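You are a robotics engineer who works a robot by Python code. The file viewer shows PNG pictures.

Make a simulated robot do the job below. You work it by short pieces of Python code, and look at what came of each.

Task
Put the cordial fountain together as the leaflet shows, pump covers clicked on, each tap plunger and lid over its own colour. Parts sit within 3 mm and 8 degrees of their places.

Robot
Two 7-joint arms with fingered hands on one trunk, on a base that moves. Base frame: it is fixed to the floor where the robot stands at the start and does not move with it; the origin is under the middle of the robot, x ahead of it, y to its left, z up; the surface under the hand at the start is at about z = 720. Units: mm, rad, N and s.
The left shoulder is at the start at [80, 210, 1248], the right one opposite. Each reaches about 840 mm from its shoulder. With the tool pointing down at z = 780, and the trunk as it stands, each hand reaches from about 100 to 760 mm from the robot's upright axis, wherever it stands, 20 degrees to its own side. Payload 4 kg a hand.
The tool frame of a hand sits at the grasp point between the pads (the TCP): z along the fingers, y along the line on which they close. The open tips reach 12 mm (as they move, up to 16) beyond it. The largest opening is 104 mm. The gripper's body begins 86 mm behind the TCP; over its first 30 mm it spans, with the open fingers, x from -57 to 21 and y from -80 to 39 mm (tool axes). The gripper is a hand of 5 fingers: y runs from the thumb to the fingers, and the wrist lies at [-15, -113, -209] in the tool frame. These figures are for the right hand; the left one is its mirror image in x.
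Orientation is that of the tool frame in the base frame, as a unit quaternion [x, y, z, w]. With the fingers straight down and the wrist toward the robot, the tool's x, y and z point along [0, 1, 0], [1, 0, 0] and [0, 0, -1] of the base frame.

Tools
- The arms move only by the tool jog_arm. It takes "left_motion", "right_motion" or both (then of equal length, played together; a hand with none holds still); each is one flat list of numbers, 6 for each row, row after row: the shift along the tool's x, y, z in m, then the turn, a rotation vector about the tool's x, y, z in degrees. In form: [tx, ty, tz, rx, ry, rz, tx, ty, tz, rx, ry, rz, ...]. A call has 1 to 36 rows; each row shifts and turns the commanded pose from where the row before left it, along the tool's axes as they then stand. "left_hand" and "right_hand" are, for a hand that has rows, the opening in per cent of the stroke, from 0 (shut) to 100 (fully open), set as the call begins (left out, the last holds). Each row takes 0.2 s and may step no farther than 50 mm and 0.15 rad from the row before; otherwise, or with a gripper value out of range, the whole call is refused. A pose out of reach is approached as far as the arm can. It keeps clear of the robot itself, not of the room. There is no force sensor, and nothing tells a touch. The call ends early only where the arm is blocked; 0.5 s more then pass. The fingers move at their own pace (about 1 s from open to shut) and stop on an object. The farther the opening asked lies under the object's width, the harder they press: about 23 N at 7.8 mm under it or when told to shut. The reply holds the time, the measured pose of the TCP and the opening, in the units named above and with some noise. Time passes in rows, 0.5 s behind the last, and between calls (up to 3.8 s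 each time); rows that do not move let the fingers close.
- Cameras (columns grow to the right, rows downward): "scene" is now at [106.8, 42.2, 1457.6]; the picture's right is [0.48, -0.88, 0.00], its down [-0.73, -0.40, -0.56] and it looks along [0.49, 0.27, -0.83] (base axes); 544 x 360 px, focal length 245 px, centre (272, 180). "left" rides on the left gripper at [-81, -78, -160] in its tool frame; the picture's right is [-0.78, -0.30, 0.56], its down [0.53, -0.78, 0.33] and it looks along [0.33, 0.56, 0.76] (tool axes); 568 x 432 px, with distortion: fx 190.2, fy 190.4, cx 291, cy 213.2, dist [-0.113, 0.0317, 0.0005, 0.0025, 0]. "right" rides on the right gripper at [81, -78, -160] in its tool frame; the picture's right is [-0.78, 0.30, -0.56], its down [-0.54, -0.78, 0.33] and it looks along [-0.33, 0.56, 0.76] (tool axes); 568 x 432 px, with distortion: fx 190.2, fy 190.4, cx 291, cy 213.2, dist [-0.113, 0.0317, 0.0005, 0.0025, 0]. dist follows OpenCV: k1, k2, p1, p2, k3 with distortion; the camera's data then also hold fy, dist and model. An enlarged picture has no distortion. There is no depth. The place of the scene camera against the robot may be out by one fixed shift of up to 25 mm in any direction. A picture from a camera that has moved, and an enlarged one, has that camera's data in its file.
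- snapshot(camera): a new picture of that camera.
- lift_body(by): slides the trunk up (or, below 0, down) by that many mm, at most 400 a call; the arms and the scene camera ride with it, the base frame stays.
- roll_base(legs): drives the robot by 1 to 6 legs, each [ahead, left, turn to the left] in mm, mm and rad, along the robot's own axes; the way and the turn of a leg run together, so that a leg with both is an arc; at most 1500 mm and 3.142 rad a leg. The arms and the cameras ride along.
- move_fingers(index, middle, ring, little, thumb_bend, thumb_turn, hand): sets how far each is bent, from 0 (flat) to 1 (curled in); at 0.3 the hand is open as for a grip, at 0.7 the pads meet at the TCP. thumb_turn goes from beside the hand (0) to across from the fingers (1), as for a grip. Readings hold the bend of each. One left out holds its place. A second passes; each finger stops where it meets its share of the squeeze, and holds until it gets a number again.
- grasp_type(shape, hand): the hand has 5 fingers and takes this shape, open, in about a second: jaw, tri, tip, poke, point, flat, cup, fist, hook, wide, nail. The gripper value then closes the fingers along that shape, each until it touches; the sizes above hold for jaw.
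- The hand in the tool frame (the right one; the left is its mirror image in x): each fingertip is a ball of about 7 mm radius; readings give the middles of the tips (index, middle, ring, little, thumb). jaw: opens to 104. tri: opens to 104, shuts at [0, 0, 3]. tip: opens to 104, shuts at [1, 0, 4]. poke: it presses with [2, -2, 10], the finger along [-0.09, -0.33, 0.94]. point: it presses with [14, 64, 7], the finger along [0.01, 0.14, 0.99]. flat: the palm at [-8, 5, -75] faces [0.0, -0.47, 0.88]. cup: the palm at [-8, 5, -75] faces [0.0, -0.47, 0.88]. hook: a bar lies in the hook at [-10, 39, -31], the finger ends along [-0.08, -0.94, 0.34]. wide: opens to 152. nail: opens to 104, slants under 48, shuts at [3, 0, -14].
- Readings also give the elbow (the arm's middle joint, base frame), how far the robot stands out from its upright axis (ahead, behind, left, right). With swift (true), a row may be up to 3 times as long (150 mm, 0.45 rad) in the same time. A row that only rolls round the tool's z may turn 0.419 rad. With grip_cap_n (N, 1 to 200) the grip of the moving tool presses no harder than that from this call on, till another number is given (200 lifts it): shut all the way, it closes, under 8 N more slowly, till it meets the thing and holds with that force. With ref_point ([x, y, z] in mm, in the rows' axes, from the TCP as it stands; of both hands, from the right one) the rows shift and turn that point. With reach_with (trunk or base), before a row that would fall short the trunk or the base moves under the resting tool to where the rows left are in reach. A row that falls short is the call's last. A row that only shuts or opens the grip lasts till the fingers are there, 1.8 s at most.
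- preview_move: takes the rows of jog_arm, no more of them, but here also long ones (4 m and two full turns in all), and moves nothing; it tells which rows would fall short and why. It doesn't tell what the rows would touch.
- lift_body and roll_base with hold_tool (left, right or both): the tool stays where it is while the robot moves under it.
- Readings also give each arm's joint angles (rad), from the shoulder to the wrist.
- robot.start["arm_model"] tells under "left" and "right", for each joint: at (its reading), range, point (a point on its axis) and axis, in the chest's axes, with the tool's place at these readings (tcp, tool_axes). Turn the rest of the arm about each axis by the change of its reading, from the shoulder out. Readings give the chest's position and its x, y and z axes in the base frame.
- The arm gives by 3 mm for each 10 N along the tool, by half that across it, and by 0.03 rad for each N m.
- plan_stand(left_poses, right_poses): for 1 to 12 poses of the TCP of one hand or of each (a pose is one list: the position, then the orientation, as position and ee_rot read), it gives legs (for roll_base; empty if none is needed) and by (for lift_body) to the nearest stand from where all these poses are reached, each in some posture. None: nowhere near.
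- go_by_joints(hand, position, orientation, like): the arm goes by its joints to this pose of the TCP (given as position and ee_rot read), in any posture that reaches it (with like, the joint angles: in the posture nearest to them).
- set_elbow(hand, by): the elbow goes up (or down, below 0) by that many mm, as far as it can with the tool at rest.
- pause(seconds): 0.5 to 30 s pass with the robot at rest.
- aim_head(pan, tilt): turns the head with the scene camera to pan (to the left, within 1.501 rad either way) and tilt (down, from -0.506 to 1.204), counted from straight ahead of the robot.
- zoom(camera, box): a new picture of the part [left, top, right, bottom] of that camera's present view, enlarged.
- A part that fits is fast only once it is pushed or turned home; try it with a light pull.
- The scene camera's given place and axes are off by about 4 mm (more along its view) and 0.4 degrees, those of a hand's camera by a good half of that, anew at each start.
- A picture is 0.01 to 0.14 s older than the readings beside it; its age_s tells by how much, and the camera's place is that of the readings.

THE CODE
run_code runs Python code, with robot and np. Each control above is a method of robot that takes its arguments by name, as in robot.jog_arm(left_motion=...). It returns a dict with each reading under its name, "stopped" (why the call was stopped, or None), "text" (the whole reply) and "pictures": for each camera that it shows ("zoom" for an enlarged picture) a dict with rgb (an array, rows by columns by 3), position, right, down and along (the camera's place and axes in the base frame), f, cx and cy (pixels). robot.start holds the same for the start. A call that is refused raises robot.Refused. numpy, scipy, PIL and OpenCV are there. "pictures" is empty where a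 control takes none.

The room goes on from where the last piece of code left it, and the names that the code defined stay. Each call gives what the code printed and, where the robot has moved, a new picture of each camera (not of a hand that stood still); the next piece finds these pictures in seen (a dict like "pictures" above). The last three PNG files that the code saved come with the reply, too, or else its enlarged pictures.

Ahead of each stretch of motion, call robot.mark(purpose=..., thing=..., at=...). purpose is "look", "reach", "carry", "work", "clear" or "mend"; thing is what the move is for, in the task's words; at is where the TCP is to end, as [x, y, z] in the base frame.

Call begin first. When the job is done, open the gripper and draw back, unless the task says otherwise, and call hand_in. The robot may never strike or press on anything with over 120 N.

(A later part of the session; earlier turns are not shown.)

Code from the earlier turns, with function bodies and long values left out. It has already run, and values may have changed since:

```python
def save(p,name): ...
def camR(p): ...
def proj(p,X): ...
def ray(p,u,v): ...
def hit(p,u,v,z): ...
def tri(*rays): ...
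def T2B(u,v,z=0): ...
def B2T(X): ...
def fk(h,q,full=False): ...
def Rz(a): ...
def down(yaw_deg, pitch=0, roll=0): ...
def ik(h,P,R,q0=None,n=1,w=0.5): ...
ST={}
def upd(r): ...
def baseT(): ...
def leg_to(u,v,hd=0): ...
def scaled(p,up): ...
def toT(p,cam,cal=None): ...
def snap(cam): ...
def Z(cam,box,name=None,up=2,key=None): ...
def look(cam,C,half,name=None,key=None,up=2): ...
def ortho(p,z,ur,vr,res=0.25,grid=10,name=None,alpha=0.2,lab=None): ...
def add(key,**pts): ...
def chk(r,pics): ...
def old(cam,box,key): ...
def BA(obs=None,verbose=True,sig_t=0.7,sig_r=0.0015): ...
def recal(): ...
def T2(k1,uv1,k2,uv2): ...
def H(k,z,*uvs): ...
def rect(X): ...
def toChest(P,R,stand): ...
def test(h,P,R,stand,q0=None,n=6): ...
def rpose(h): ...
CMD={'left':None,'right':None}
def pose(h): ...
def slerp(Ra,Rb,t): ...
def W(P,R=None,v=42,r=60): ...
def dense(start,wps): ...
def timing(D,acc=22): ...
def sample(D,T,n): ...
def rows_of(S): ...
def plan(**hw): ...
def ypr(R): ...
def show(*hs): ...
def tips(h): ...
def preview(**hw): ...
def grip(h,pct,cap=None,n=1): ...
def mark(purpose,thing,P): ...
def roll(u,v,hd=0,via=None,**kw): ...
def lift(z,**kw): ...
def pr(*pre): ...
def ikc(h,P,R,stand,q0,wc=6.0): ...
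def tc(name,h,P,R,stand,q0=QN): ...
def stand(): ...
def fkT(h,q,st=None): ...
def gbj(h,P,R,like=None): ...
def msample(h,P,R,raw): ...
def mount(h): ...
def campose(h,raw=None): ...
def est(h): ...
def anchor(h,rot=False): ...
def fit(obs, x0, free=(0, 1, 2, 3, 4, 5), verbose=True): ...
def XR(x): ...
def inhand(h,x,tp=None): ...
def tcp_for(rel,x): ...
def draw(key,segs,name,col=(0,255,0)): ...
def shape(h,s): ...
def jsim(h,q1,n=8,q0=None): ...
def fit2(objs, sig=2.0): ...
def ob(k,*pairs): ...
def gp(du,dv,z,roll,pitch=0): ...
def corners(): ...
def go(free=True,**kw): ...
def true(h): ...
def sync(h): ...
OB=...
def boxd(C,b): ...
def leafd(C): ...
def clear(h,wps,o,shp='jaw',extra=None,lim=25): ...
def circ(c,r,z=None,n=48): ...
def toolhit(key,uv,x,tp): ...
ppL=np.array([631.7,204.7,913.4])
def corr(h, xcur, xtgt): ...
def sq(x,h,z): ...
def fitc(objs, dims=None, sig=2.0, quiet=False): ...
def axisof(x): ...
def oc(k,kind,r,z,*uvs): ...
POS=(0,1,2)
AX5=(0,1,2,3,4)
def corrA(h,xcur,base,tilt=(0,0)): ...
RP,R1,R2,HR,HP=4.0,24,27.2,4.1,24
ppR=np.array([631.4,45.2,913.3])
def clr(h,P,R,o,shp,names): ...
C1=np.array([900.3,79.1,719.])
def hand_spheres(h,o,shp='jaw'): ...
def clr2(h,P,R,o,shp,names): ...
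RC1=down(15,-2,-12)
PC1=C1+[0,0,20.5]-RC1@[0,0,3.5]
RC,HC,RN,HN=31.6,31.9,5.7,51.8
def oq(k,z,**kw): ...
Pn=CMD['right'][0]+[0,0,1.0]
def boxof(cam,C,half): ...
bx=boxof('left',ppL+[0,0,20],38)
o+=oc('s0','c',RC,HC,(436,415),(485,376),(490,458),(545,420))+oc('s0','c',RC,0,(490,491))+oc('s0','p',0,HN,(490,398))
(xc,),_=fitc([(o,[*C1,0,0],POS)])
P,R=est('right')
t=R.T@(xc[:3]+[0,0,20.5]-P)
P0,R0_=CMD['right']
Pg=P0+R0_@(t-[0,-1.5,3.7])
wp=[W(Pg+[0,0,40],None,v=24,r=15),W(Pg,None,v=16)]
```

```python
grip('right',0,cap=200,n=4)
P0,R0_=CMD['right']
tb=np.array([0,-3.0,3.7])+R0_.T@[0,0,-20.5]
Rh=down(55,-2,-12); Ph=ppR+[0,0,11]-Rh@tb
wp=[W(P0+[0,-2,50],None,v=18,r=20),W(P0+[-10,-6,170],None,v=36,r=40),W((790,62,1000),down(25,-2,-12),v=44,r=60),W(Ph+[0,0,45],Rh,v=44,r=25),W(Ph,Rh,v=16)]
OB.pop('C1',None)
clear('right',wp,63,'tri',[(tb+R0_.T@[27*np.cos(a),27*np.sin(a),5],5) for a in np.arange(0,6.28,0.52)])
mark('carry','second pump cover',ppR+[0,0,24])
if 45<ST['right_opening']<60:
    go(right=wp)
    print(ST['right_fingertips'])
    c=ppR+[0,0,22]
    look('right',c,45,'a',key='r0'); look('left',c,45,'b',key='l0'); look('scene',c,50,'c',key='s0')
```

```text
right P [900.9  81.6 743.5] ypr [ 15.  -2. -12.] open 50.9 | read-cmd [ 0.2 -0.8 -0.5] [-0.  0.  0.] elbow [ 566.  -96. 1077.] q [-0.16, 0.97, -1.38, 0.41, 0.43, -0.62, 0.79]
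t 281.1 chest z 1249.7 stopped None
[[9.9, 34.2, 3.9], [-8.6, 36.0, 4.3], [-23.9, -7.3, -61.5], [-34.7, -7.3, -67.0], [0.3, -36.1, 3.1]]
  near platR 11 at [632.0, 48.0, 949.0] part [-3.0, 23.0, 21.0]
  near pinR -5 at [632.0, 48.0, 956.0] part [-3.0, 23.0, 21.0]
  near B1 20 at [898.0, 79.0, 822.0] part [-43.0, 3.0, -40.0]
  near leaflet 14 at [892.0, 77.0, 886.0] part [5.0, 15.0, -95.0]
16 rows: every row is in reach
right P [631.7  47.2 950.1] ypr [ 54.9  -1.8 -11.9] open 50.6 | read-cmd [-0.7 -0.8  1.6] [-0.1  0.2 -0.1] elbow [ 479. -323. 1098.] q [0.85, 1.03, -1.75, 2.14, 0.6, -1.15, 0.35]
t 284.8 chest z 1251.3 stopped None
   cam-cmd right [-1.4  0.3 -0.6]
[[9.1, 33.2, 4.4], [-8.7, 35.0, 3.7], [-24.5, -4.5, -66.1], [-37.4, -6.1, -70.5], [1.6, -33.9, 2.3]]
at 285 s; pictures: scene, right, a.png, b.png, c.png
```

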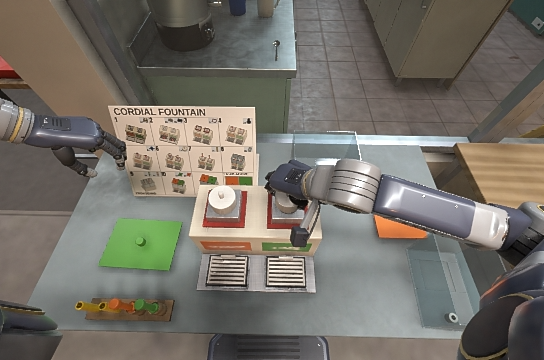

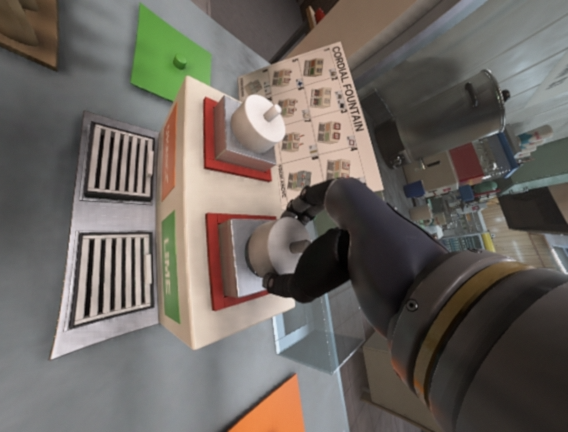

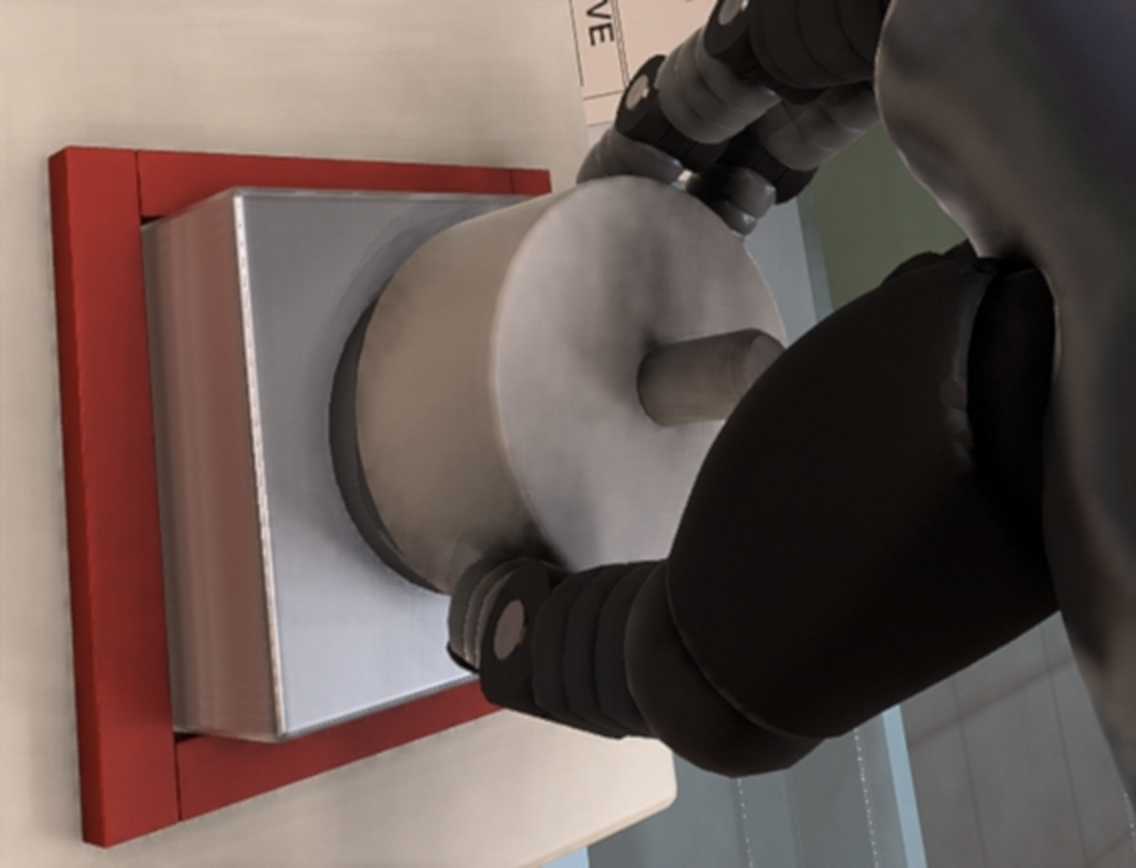

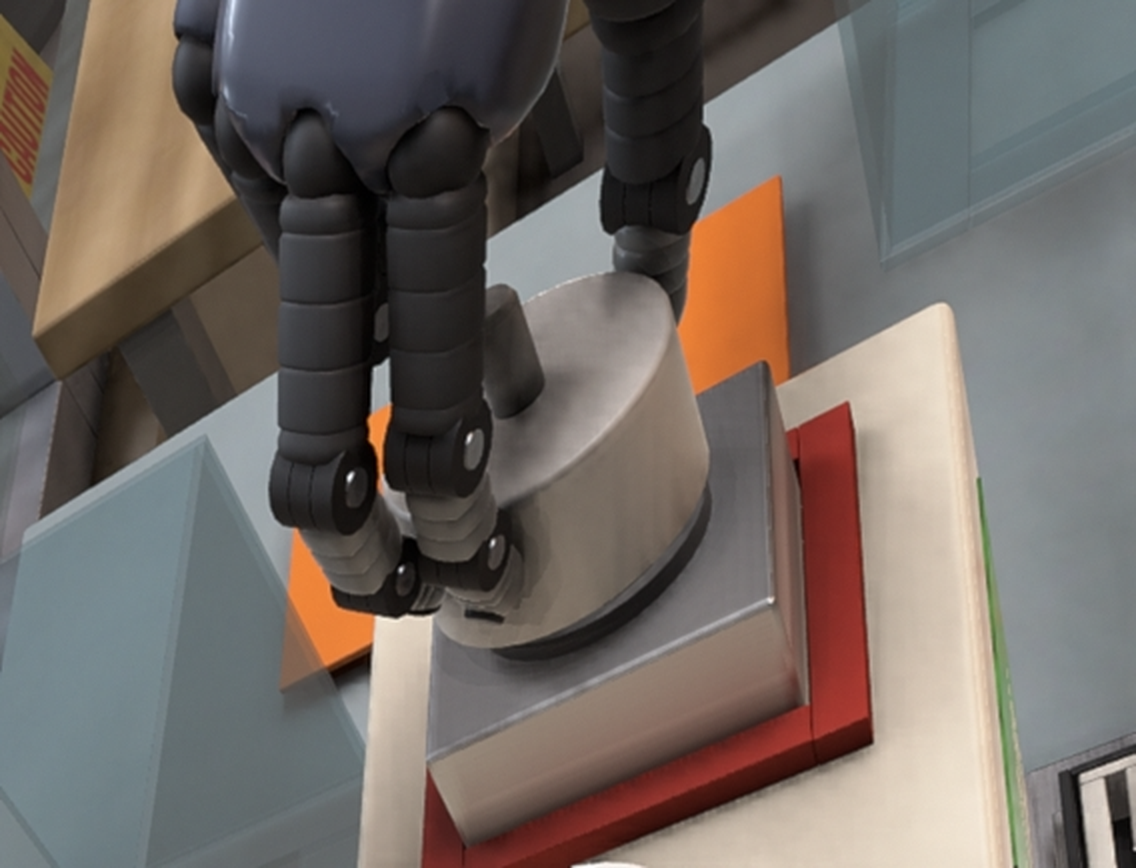

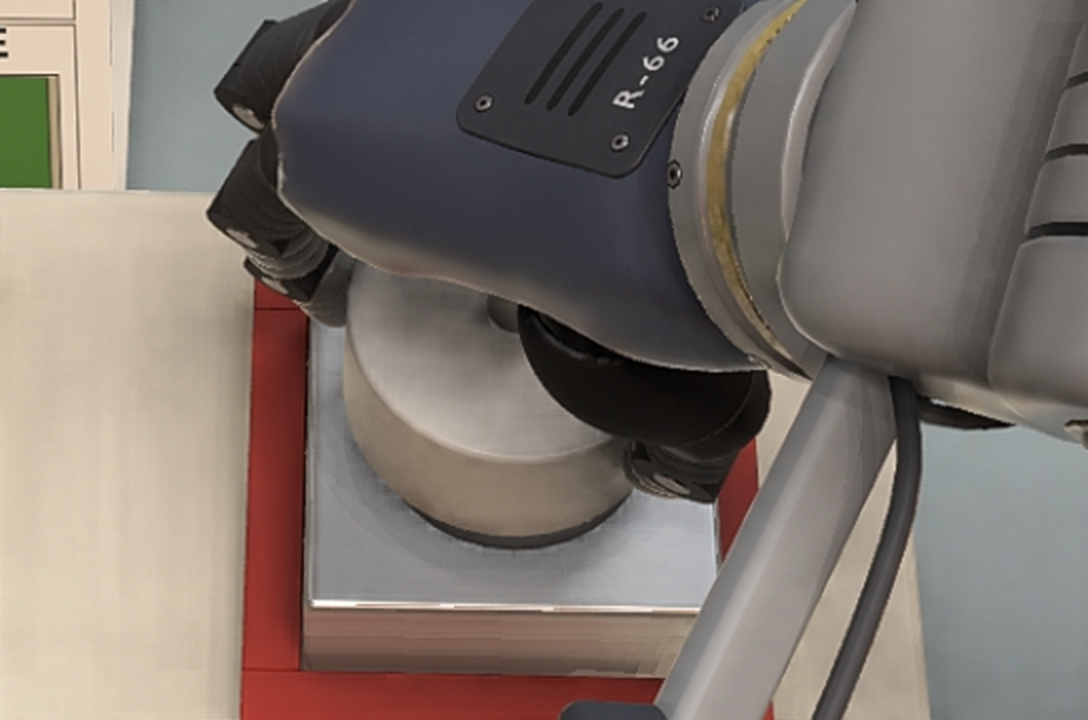

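```python
oc_=oc('r0','c',RC,HC,(492,370),(628,175),(540,530),(720,218),(778,310))+oc('r0','c',RC,0,(355,400),(410,565),(385,285))+oc('r0','c',RN,HC,(637,385))+oc('r0','s',RN,0,(700,338),(700,422))+oc('r0','s',RC,0,(500,211))
oc_+=oc('l0','c',RC,HC,(625,272),(674,325),(520,492),(600,435),(545,292))+oc('l0','c',RC,0,(490,648),(710,465),(620,595))+oc('l0','c',RN,HC,(508,418))+oc('l0','s',RN,0,(533,345))+oc('l0','s',RC,0,(693,385))
oc_+=oc('s0','c',RC,HC,(515,459),(346,315),(400,415))+oc('s0','c',RC,0,(510,537),(400,495),(600,514))+oc('s0','s',RC,0,(344,380))
op=oq('r0',-0.5,FL=(238,193),FR=(281,735))+oq('l0',-0.5,FL=(772,600),FR=(763,363),BL=(430,759))+oq('s0',-0.5,FL=(311,603))
op+=oc('l0','c',R2,0,(530,660),(650,607),(711,510))+oc('r0','c',R2,0,(329,425),(375,548))+oc('s0','c',R2,0,(515,549))
(xc,xp),D=fitc([(oc_,[*(ppR+[0,0,11]),0,0],AX5),(op,[*ppR,0,0],POS)],dict(ph=38.7))
print(xc[:3]-xp[:3])
```

```text
fit [633.4  45.9 924.3  -0.1  -0.4]
fit [631.4  44.4 913.4   0.    0. ]
dims {'ph': 38.8} res [2, 0, 3, 1, 0, 0, 2, 1, 2, 1, 1, 1, 2, 4, 3, 1, 0, 1, 1, 1, 2, 2, 0, 1, 2, 0, 1, 1, 0, 0, 1, 0, 1, 1, 1, 2, 2, 1, 1, 0, 3, 0] shifts {'r0': [-0.1, 0.1, 1.0], 'l0': [-0.2, 0.7, -0.7], 's0': [0.3, -0.8, -0.3]}
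[ 2.   1.5 10.9]
at 285 s; pictures: none, as the robot has not moved
```

```python
P1,R1_=corrA('right',xc,xp[:3]+[0,0,6.0])
go(right=[W(P1,R1_,v=3)])
c=ppR+[0,0,17]
look('right',c,42,'a',key='r0'); look('left',c,42,'b',key='l0'); look('scene',c,45,'c',key='s0')
```

```text
right P [630.9  47.  945.4] ypr [ 54.9  -1.8 -11.9] open 50.3 | read-cmd [0.5 0.3 1.8] [ 0.2  0.1 -0.1] elbow [ 477. -322. 1095.] q [0.85, 1.03, -1.77, 2.14, 0.59, -1.14, 0.35]
t 285.7 chest z 1251.3 stopped None
   cam-cmd right [0.9 0.  1.5]
at 286 s; pictures: scene, right, a.png, b.png, c.png
```

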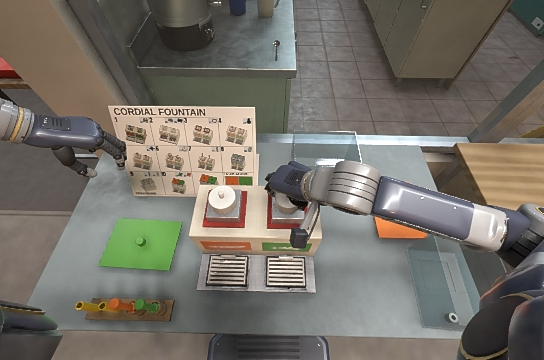

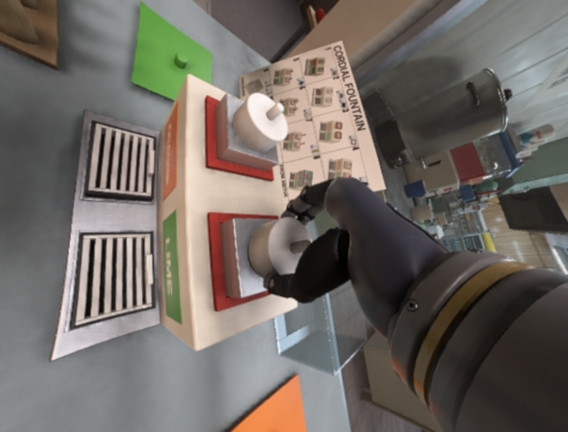

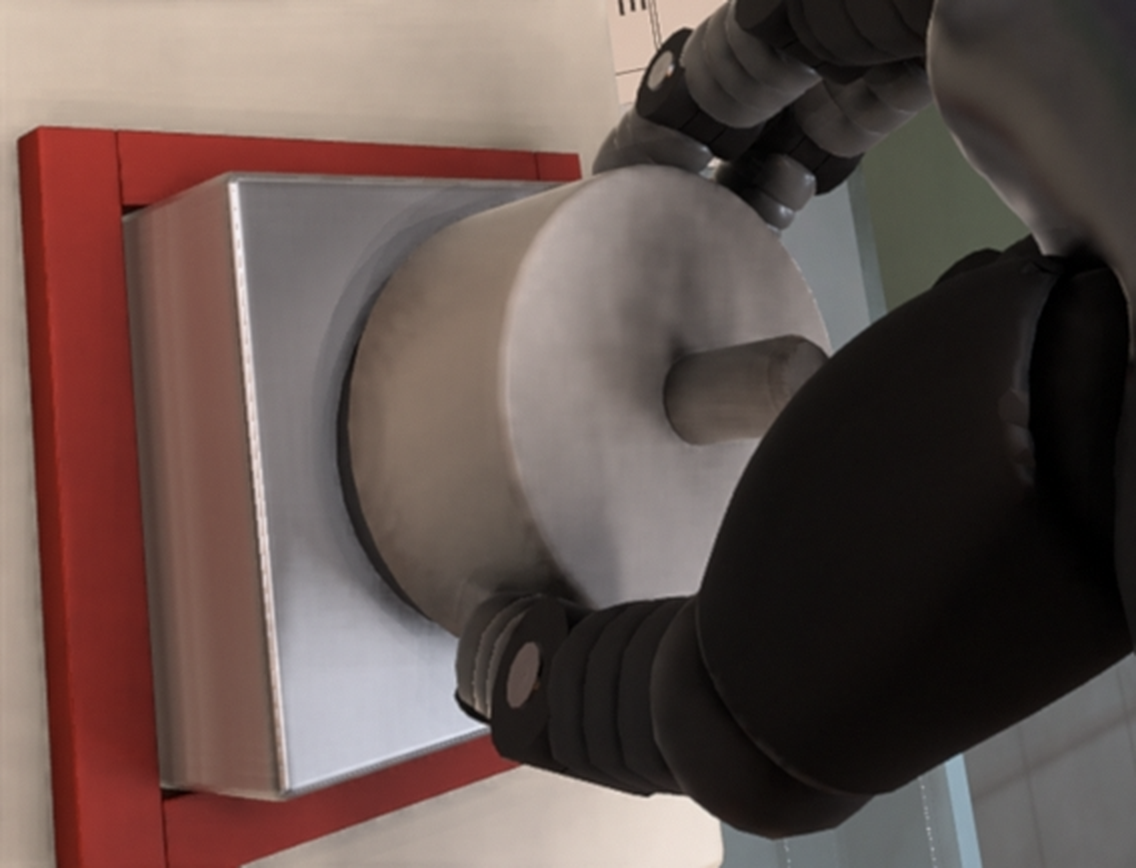

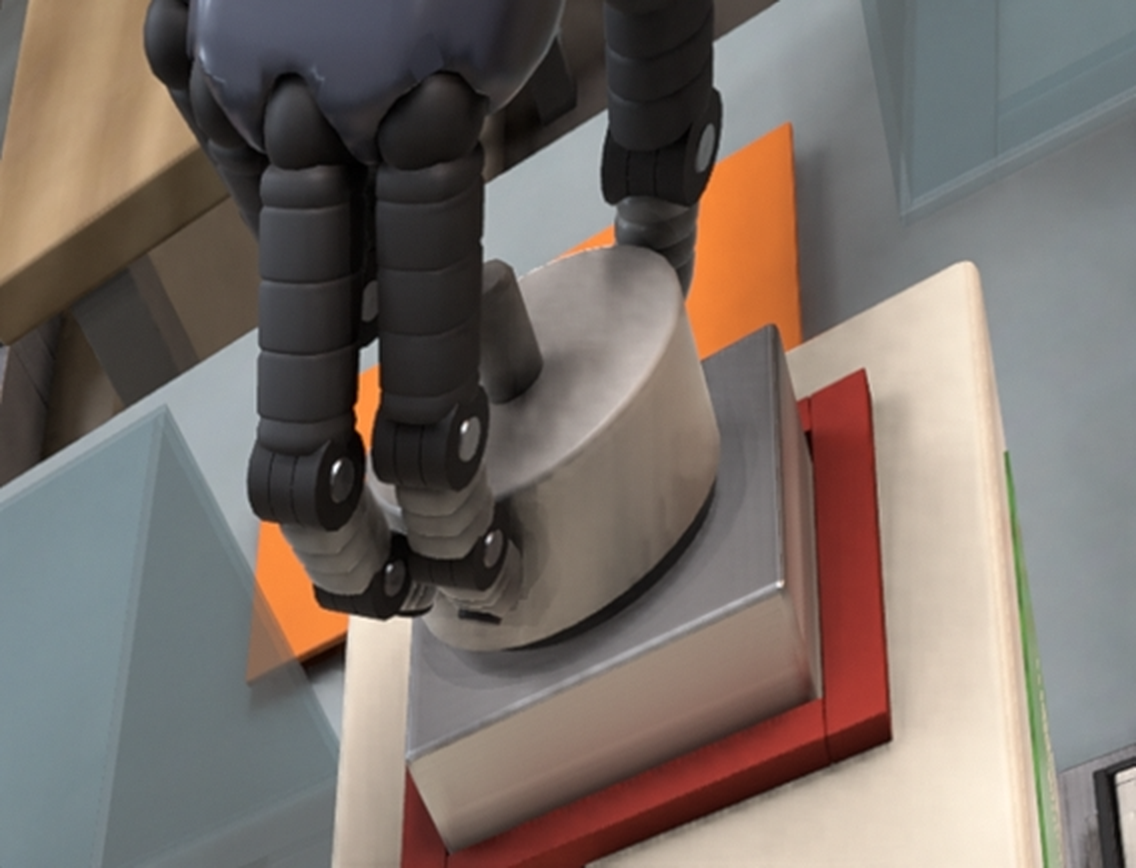

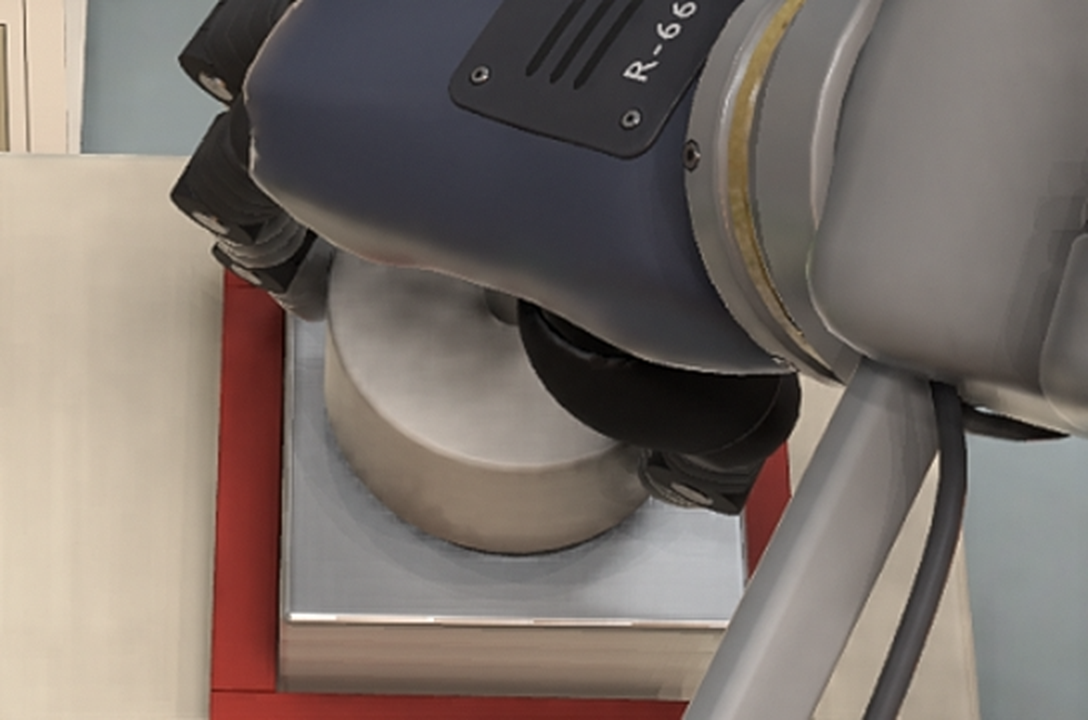

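```python
oc_=oc('r0','c',RC,HC,(502,380),(652,165),(556,563),(760,215),(820,315))+oc('r0','c',RC,0,(348,420),(410,598),(382,290))+oc('r0','c',RN,HC,(663,400))+oc('r0','s',RN,0,(740,345),(730,441))+oc('r0','s',RC,0,(510,204))
oc_+=oc('l0','c',RC,HC,(630,245),(683,303),(520,486),(600,428),(545,265))+oc('l0','c',RC,0,(485,651),(721,450),(620,597))+oc('l0','c',RN,HC,(505,402))+oc('l0','s',RN,0,(531,325))+oc('l0','s',RC,0,(703,370))
oc_+=oc('s0','c',RC,HC,(520,468),(328,305),(400,427))+oc('s0','c',RC,0,(512,553),(400,518),(610,529))+oc('s0','s',RC,0,(325,380))
op=oq('r0',-0.5,FL=(233,179),FR=(285,793))+oq('l0',-0.5,FL=(781,584),FR=(772,326),BL=(410,759))+oq('s0',-0.5,FL=(289,616))
op+=oc('l0','c',R2,0,(560,644),(650,588))+oc('r0','c',R2,0,(336,440),(378,571))+oc('s0','c',R2,0,(520,557))
(xc,xp),D=fitc([(oc_,[*(ppR+[0,0,6]),0,0],AX5),(op,[*ppR,0,0],POS)],dict(ph=38.7))
print(xc[:3]-xp[:3])
```

```text
fit [633.5  45.3 921.   -0.2  -0. ]
fit [631.8  43.7 913.7   0.    0. ]
dims {'ph': 38.8} res [2, 1, 2, 0, 1, 0, 1, 0, 1, 1, 1, 0, 1, 4, 0, 0, 0, 1, 1, 1, 3, 1, 0, 1, 1, 1, 0, 0, 1, 1, 1, 1, 1, 1, 2, 1, 0, 2, 1, 2, 1] shifts {'r0': [-1.0, 1.4, 0.6], 'l0': [0.2, -0.2, -0.4], 's0': [0.8, -1.3, -0.2]}
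[1.7 1.5 7.3]
at 286 s; pictures: none, as the robot has not moved
```

```python
P0,R0_=CMD['right']
go(right=[W(P0+[-1.7,-1.5,-1.2],None,v=2.6,r=0.3),W(P0+[-1.7,-1.5,-6.0],None,v=2.5)],free=False)
look('right',c,42,'a',key='r0'); look('left',c,42,'b',key='l0'); look('scene',c,45,'c',key='s0')
```

```text
4 rows: every row is in reach
right P [628.5  45.6 940.2] ypr [ 54.9  -1.8 -11.9] open 50.3 | read-cmd [-0.3  0.4  2.6] [ 0.2  0.1 -0.1] elbow [ 472. -327. 1095.] q [0.87, 1.02, -1.79, 2.14, 0.57, -1.12, 0.35]
t 286.6 chest z 1251.3 stopped None
   cam-cmd right [-0.8  0.4  1.1]
at 287 s; pictures: scene, right, a.png, b.png, c.png
```

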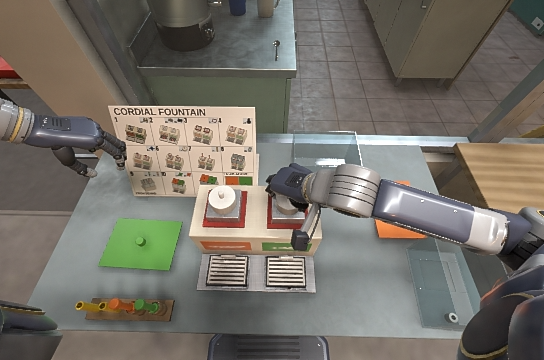

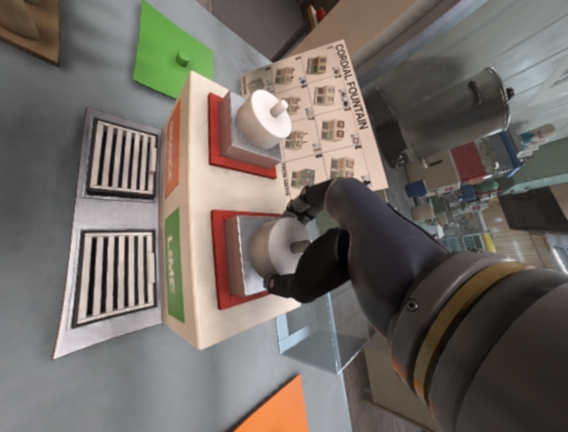

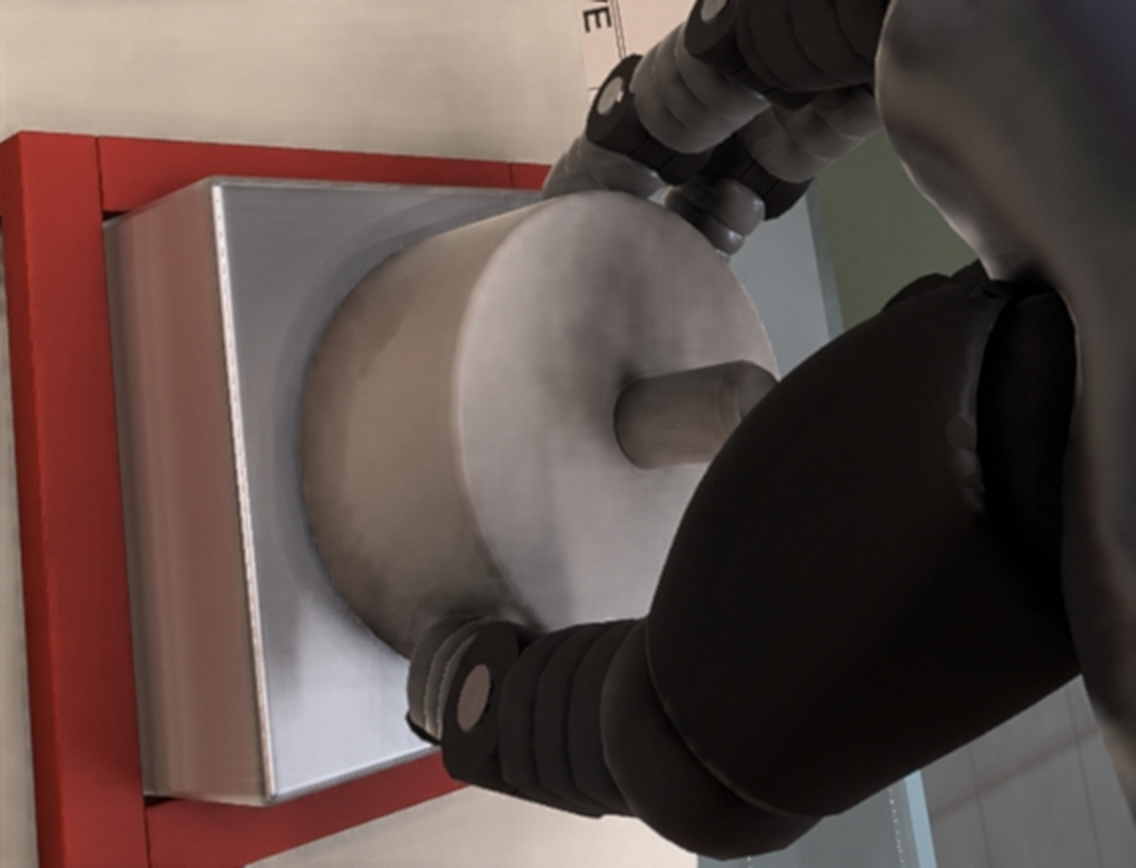

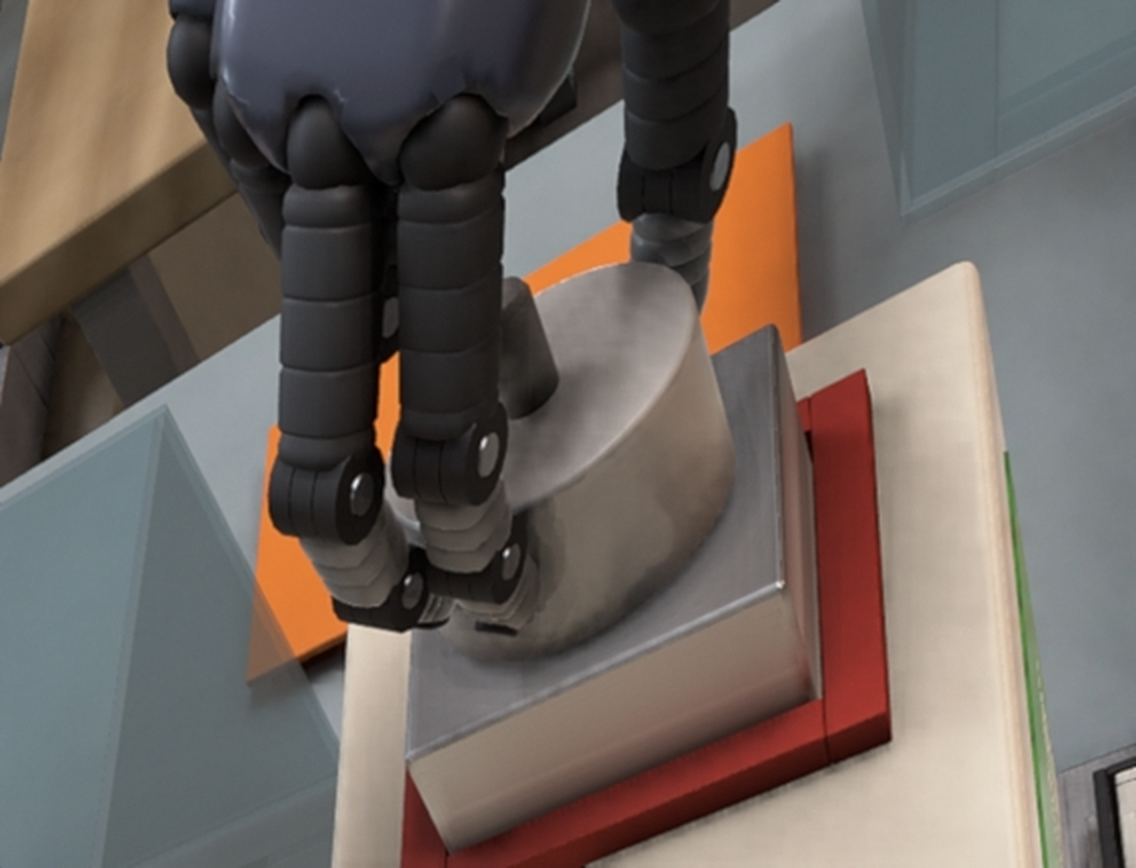

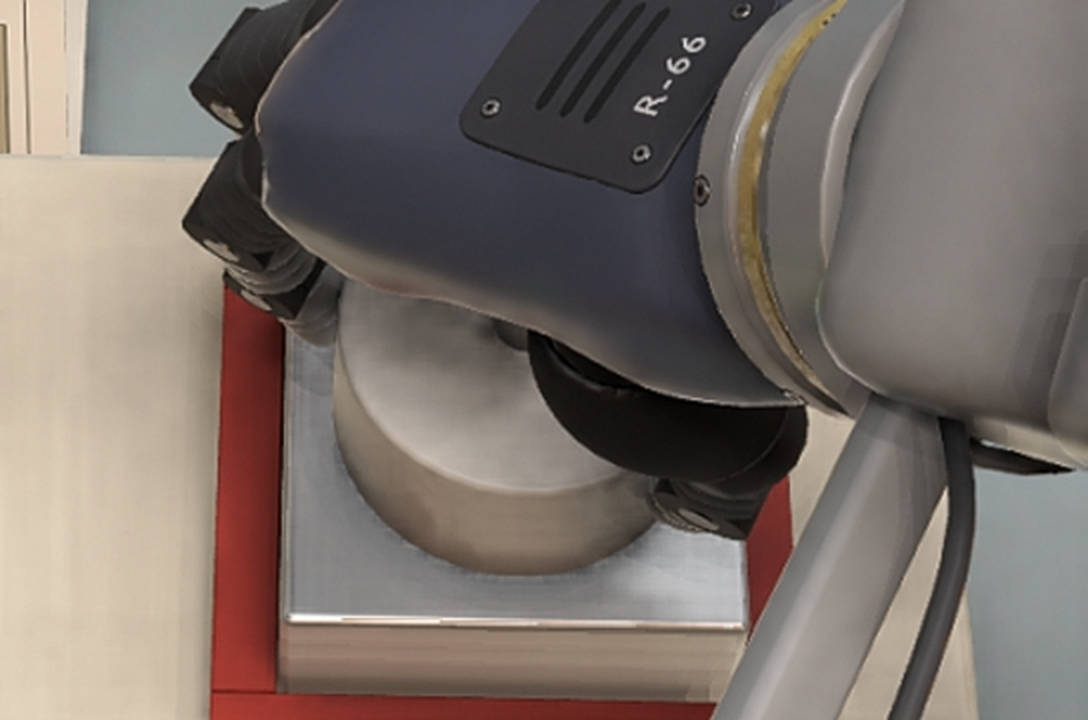

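```python
oc_=oc('r0','c',RC,HC,(455,405),(603,190),(508,588),(711,240),(770,340))+oc('r0','c',RC,0,(301,445),(362,621),(335,315))+oc('r0','c',RN,HC,(614,425))+oc('r0','s',RN,0,(690,370),(680,465))+oc('r0','s',RC,0,(460,229))
oc_+=oc('l0','c',RC,HC,(645,262),(698,320),(535,500),(615,443),(560,283))+oc('l0','c',RC,0,(503,661),(735,462),(635,608))+oc('l0','c',RN,HC,(521,418))+oc('l0','s',RN,0,(547,342))+oc('l0','s',RC,0,(718,385))
oc_+=oc('s0','c',RC,HC,(530,492),(337,330),(410,452))+oc('s0','c',RC,0,(520,576),(408,541),(620,551))+oc('s0','s',RC,0,(333,400))
op=oq('r0',-0.5,FL=(216,184),FR=(269,798))+oq('l0',-0.5,FL=(781,584),FR=(772,326),BL=(410,759))+oq('s0',-0.5,FL=(289,618),FR=(744,627))
(xc,xp),D=fitc([(oc_,[*(ppR+[0,0,2]),0,0],AX5),(op,[*ppR,0,0],POS)],dict(ph=38.7))
print(xc[:3]-xp[:3])
```

```text
fit [631.3  43.9 915.3  -0.1  -0.4]
fit [631.   44.  913.1   0.    0. ]
dims {'ph': 38.7} res [1, 0, 2, 0, 1, 0, 1, 1, 1, 1, 1, 0, 1, 4, 0, 0, 0, 0, 1, 0, 2, 1, 0, 2, 1, 1, 0, 0, 2, 1, 0, 1, 2, 1, 2, 1, 1] shifts {'r0': [0.2, 1.1, 1.1], 'l0': [-0.5, 0.1, -0.9], 's0': [0.3, -1.2, -0.3]}
[ 0.3 -0.1  2.1]
at 287 s; pictures: none, as the robot has not moved
```

```python
Pn=CMD['right'][0]+[0,0,-1.2]
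mark('work','second pump cover',Pn)
go(right=[W(Pn+[0,0,-9],None,v=2.6)],free=False,post=1)
bx=boxof('left',ppR+[0,0,20],38); Z('left',bx,'a',key='p0'); look('right',c,42,None,key='r1')
go(right=[W(Pn+[0,0,4.0],None,v=4.4)],free=False,post=1)
Z('left',bx,'b',key='p1')
print(ST['right_fingertips'])
```

```text
5 rows: every row is in reach
right P [627.9  46.8 937.4] ypr [ 54.8  -2.2 -12.1] open 50.3 | read-cmd [-0.9  1.6 10. ] [ 0.4 -0.3 -0.2] elbow [ 470. -326. 1090.] q [0.88, 1.0, -1.81, 2.14, 0.55, -1.11, 0.35]
t 288.0 chest z 1250.2 stopped None
   cam-cmd right [0.  1.8 9.4]
4 rows: every row is in reach
right P [628.6  46.7 939.8] ypr [ 55.   -1.5 -11.7] open 50.2 | read-cmd [-0.2  1.5 -0.6] [ 0.1  0.4 -0. ] elbow [ 472. -328. 1092.] q [0.87, 1.01, -1.79, 2.14, 0.57, -1.13, 0.34]
t 289.2 chest z 1248.6 stopped None
   cam-cmd right [ 0.2  1.6 -1.4]
[[8.5, 33.5, 3.9], [-8.9, 36.5, 4.4], [-24.5, -4.5, -66.1], [-37.4, -6.1, -70.5], [1.3, -35.6, 3.0]]
at 289 s; pictures: scene, a.png, b.png
```

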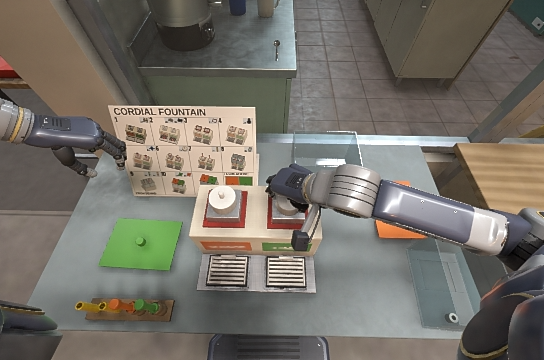

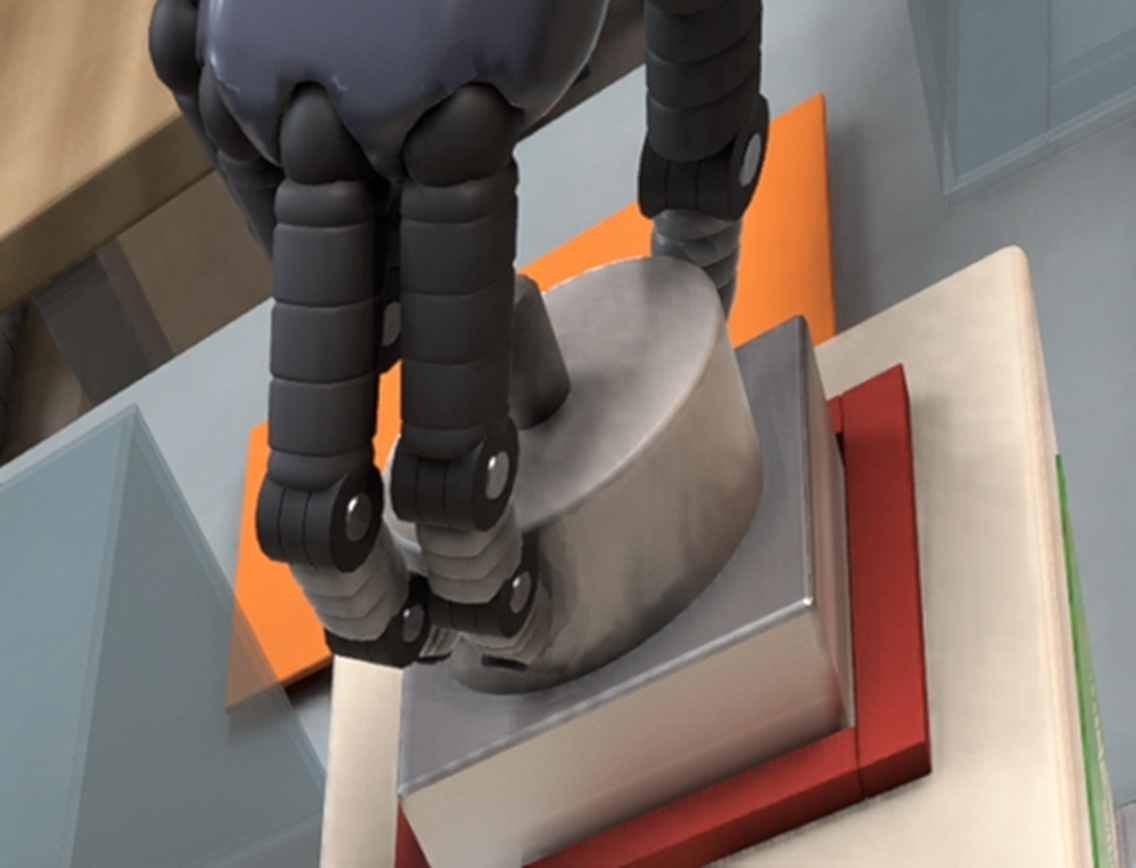

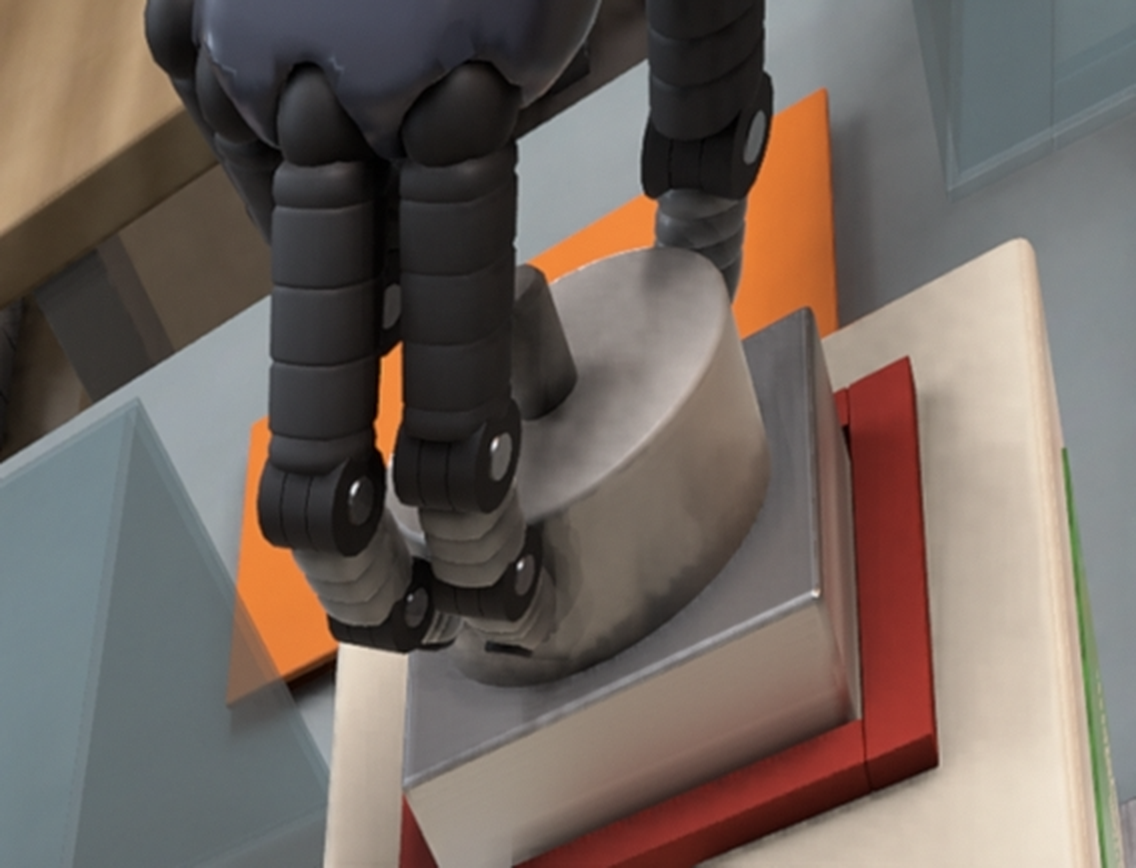

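```python
c=ppR+[0,0,17]
look('right',c,42,'a',key='r0'); look('left',c,42,'b',key='l0'); look('scene',c,45,'c',key='s0')
```

```text
at 289 s; pictures: a.png, b.png, c.png
```

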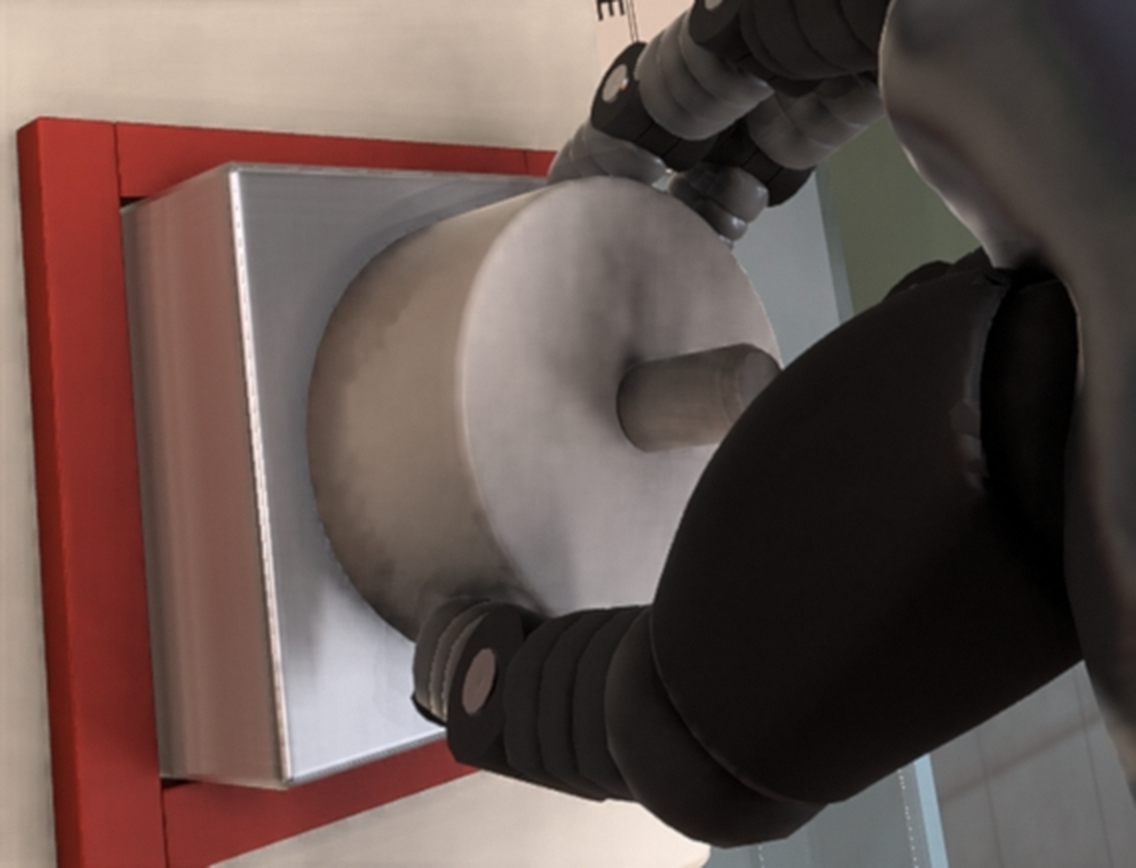

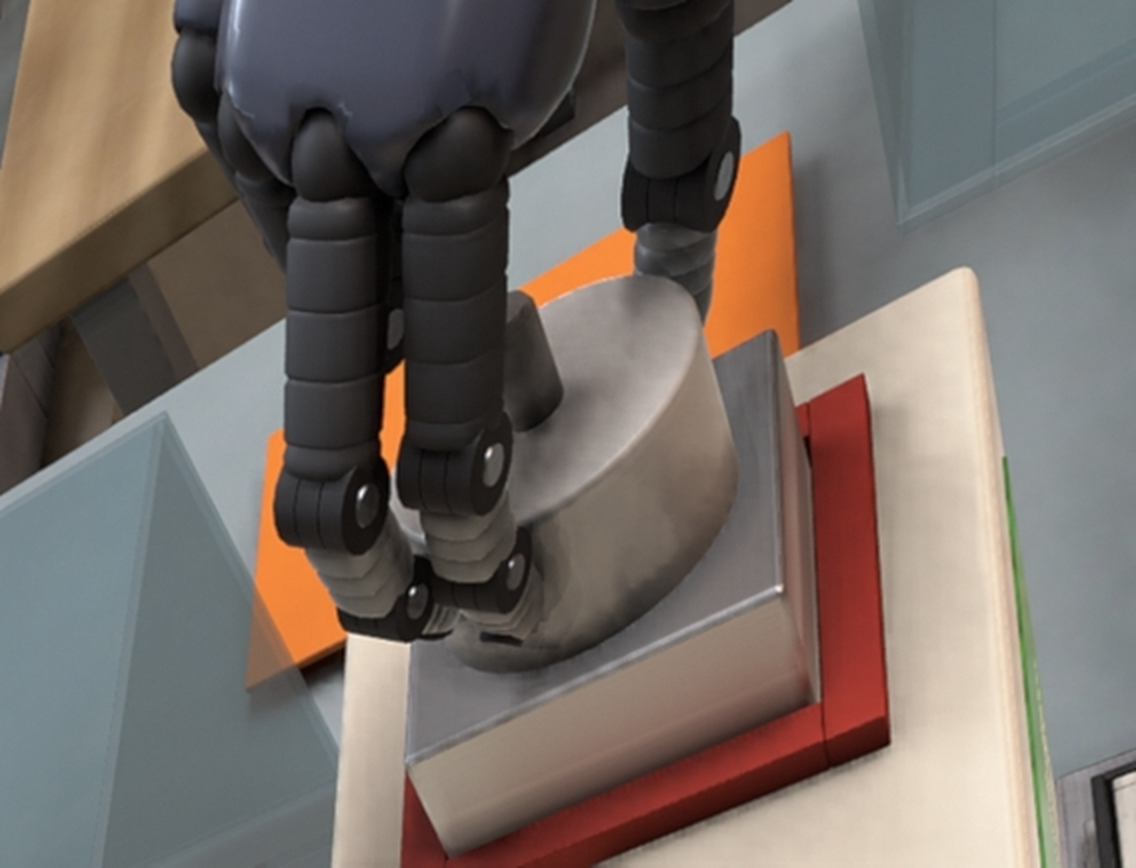

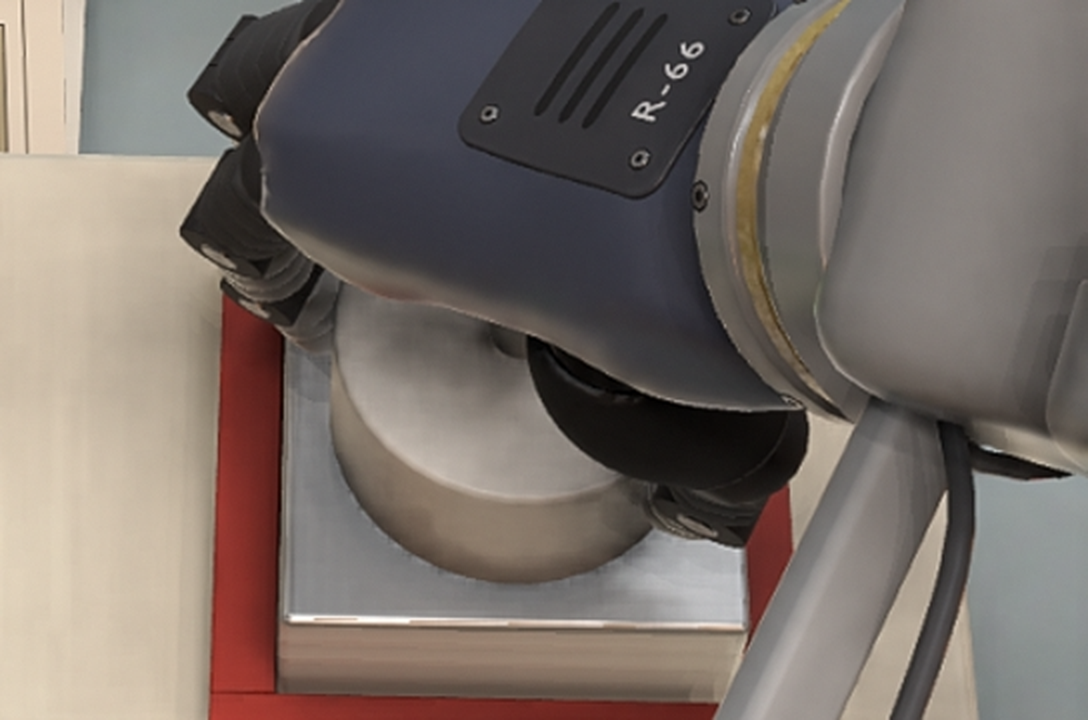

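```python
Pr=np.array([731,-247,1050.])
mark('clear','second pump cover',Pr)
go(right=[W(Pn+[0,0,1.5],None,v=4)],rg=76,post=2,free=False)
OB['pinR']=((599,13,913),(663,77,966))
P0,R0_=CMD['right']
wr=[W(P0+[0,0,75],None,v=26,r=35),W(Pr,down(32),v=42)]
clear('right',wr,80,'tri')
go(right=wr,rg=76)
T1=np.array([410.3,541.5,803.]); T2=np.array([409.8,486.6,803.])
mark('reach','tube',T1)
roll(0,200,0); show()
look('left',T1+[0,-25,-30],65,'a',key='l0'); look('scene',T1+[0,-25,-30],70,'b',key='s0'); look('right',(631,125,945),120,'c',key='r0')
```

```text
right P [629.1  44.2 939.9] ypr [ 54.9  -1.7 -11.8] open 81.2 | read-cmd [ 0.3 -1.   2. ] [ 0.2  0.2 -0.1] elbow [ 471. -324. 1093.] q [0.88, 1.01, -1.8, 2.14, 0.57, -1.12, 0.34]
t 290.3 chest z 1249.3 stopped None
   cam-cmd right [-1.3 -1.2  0.9]
  near platR 14 at [629.0, 45.0, 938.0] part [0.0, -47.0, 2.0]
  near pinR -6 at [629.0, 45.0, 938.0] part [-9.0, 47.0, 4.0]
12 rows: every row is in reach
right P [ 731.  -246.6 1051.8] ypr [32.1  0.3  0. ] open 79.6 | read-cmd [0.  0.4 1.8] [-0.1  0.2  0.1] elbow [ 370. -398. 1155.] q [1.33, 1.27, -1.24, 1.64, 1.49, -1.3, -0.34]
t 293.8 chest z 1249.8 stopped None
   cam-cmd right [-0.8  0.1  2.6]
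base [  2.9 196.7  -0. ] None
left P [ 417.8  536.9 1037.7] ypr [-62.5  -0.2   0.1] open 36.7 elbow [ 106.  680. 1119.] q [1.42, 1.15, -1.16, 1.66, 1.69, -1.61, -0.91]
right P [ 489.8 -145.9 1051.6] ypr [31.5  0.3 -0.1] open 79.6 elbow [ 129. -292. 1155.] q [1.33, 1.27, -1.24, 1.64, 1.49, -1.3, -0.34]
t 296.0 chest z 1249.4 stopped None
at 296 s; pictures: scene, right, left, a.png, b.png, c.png
```

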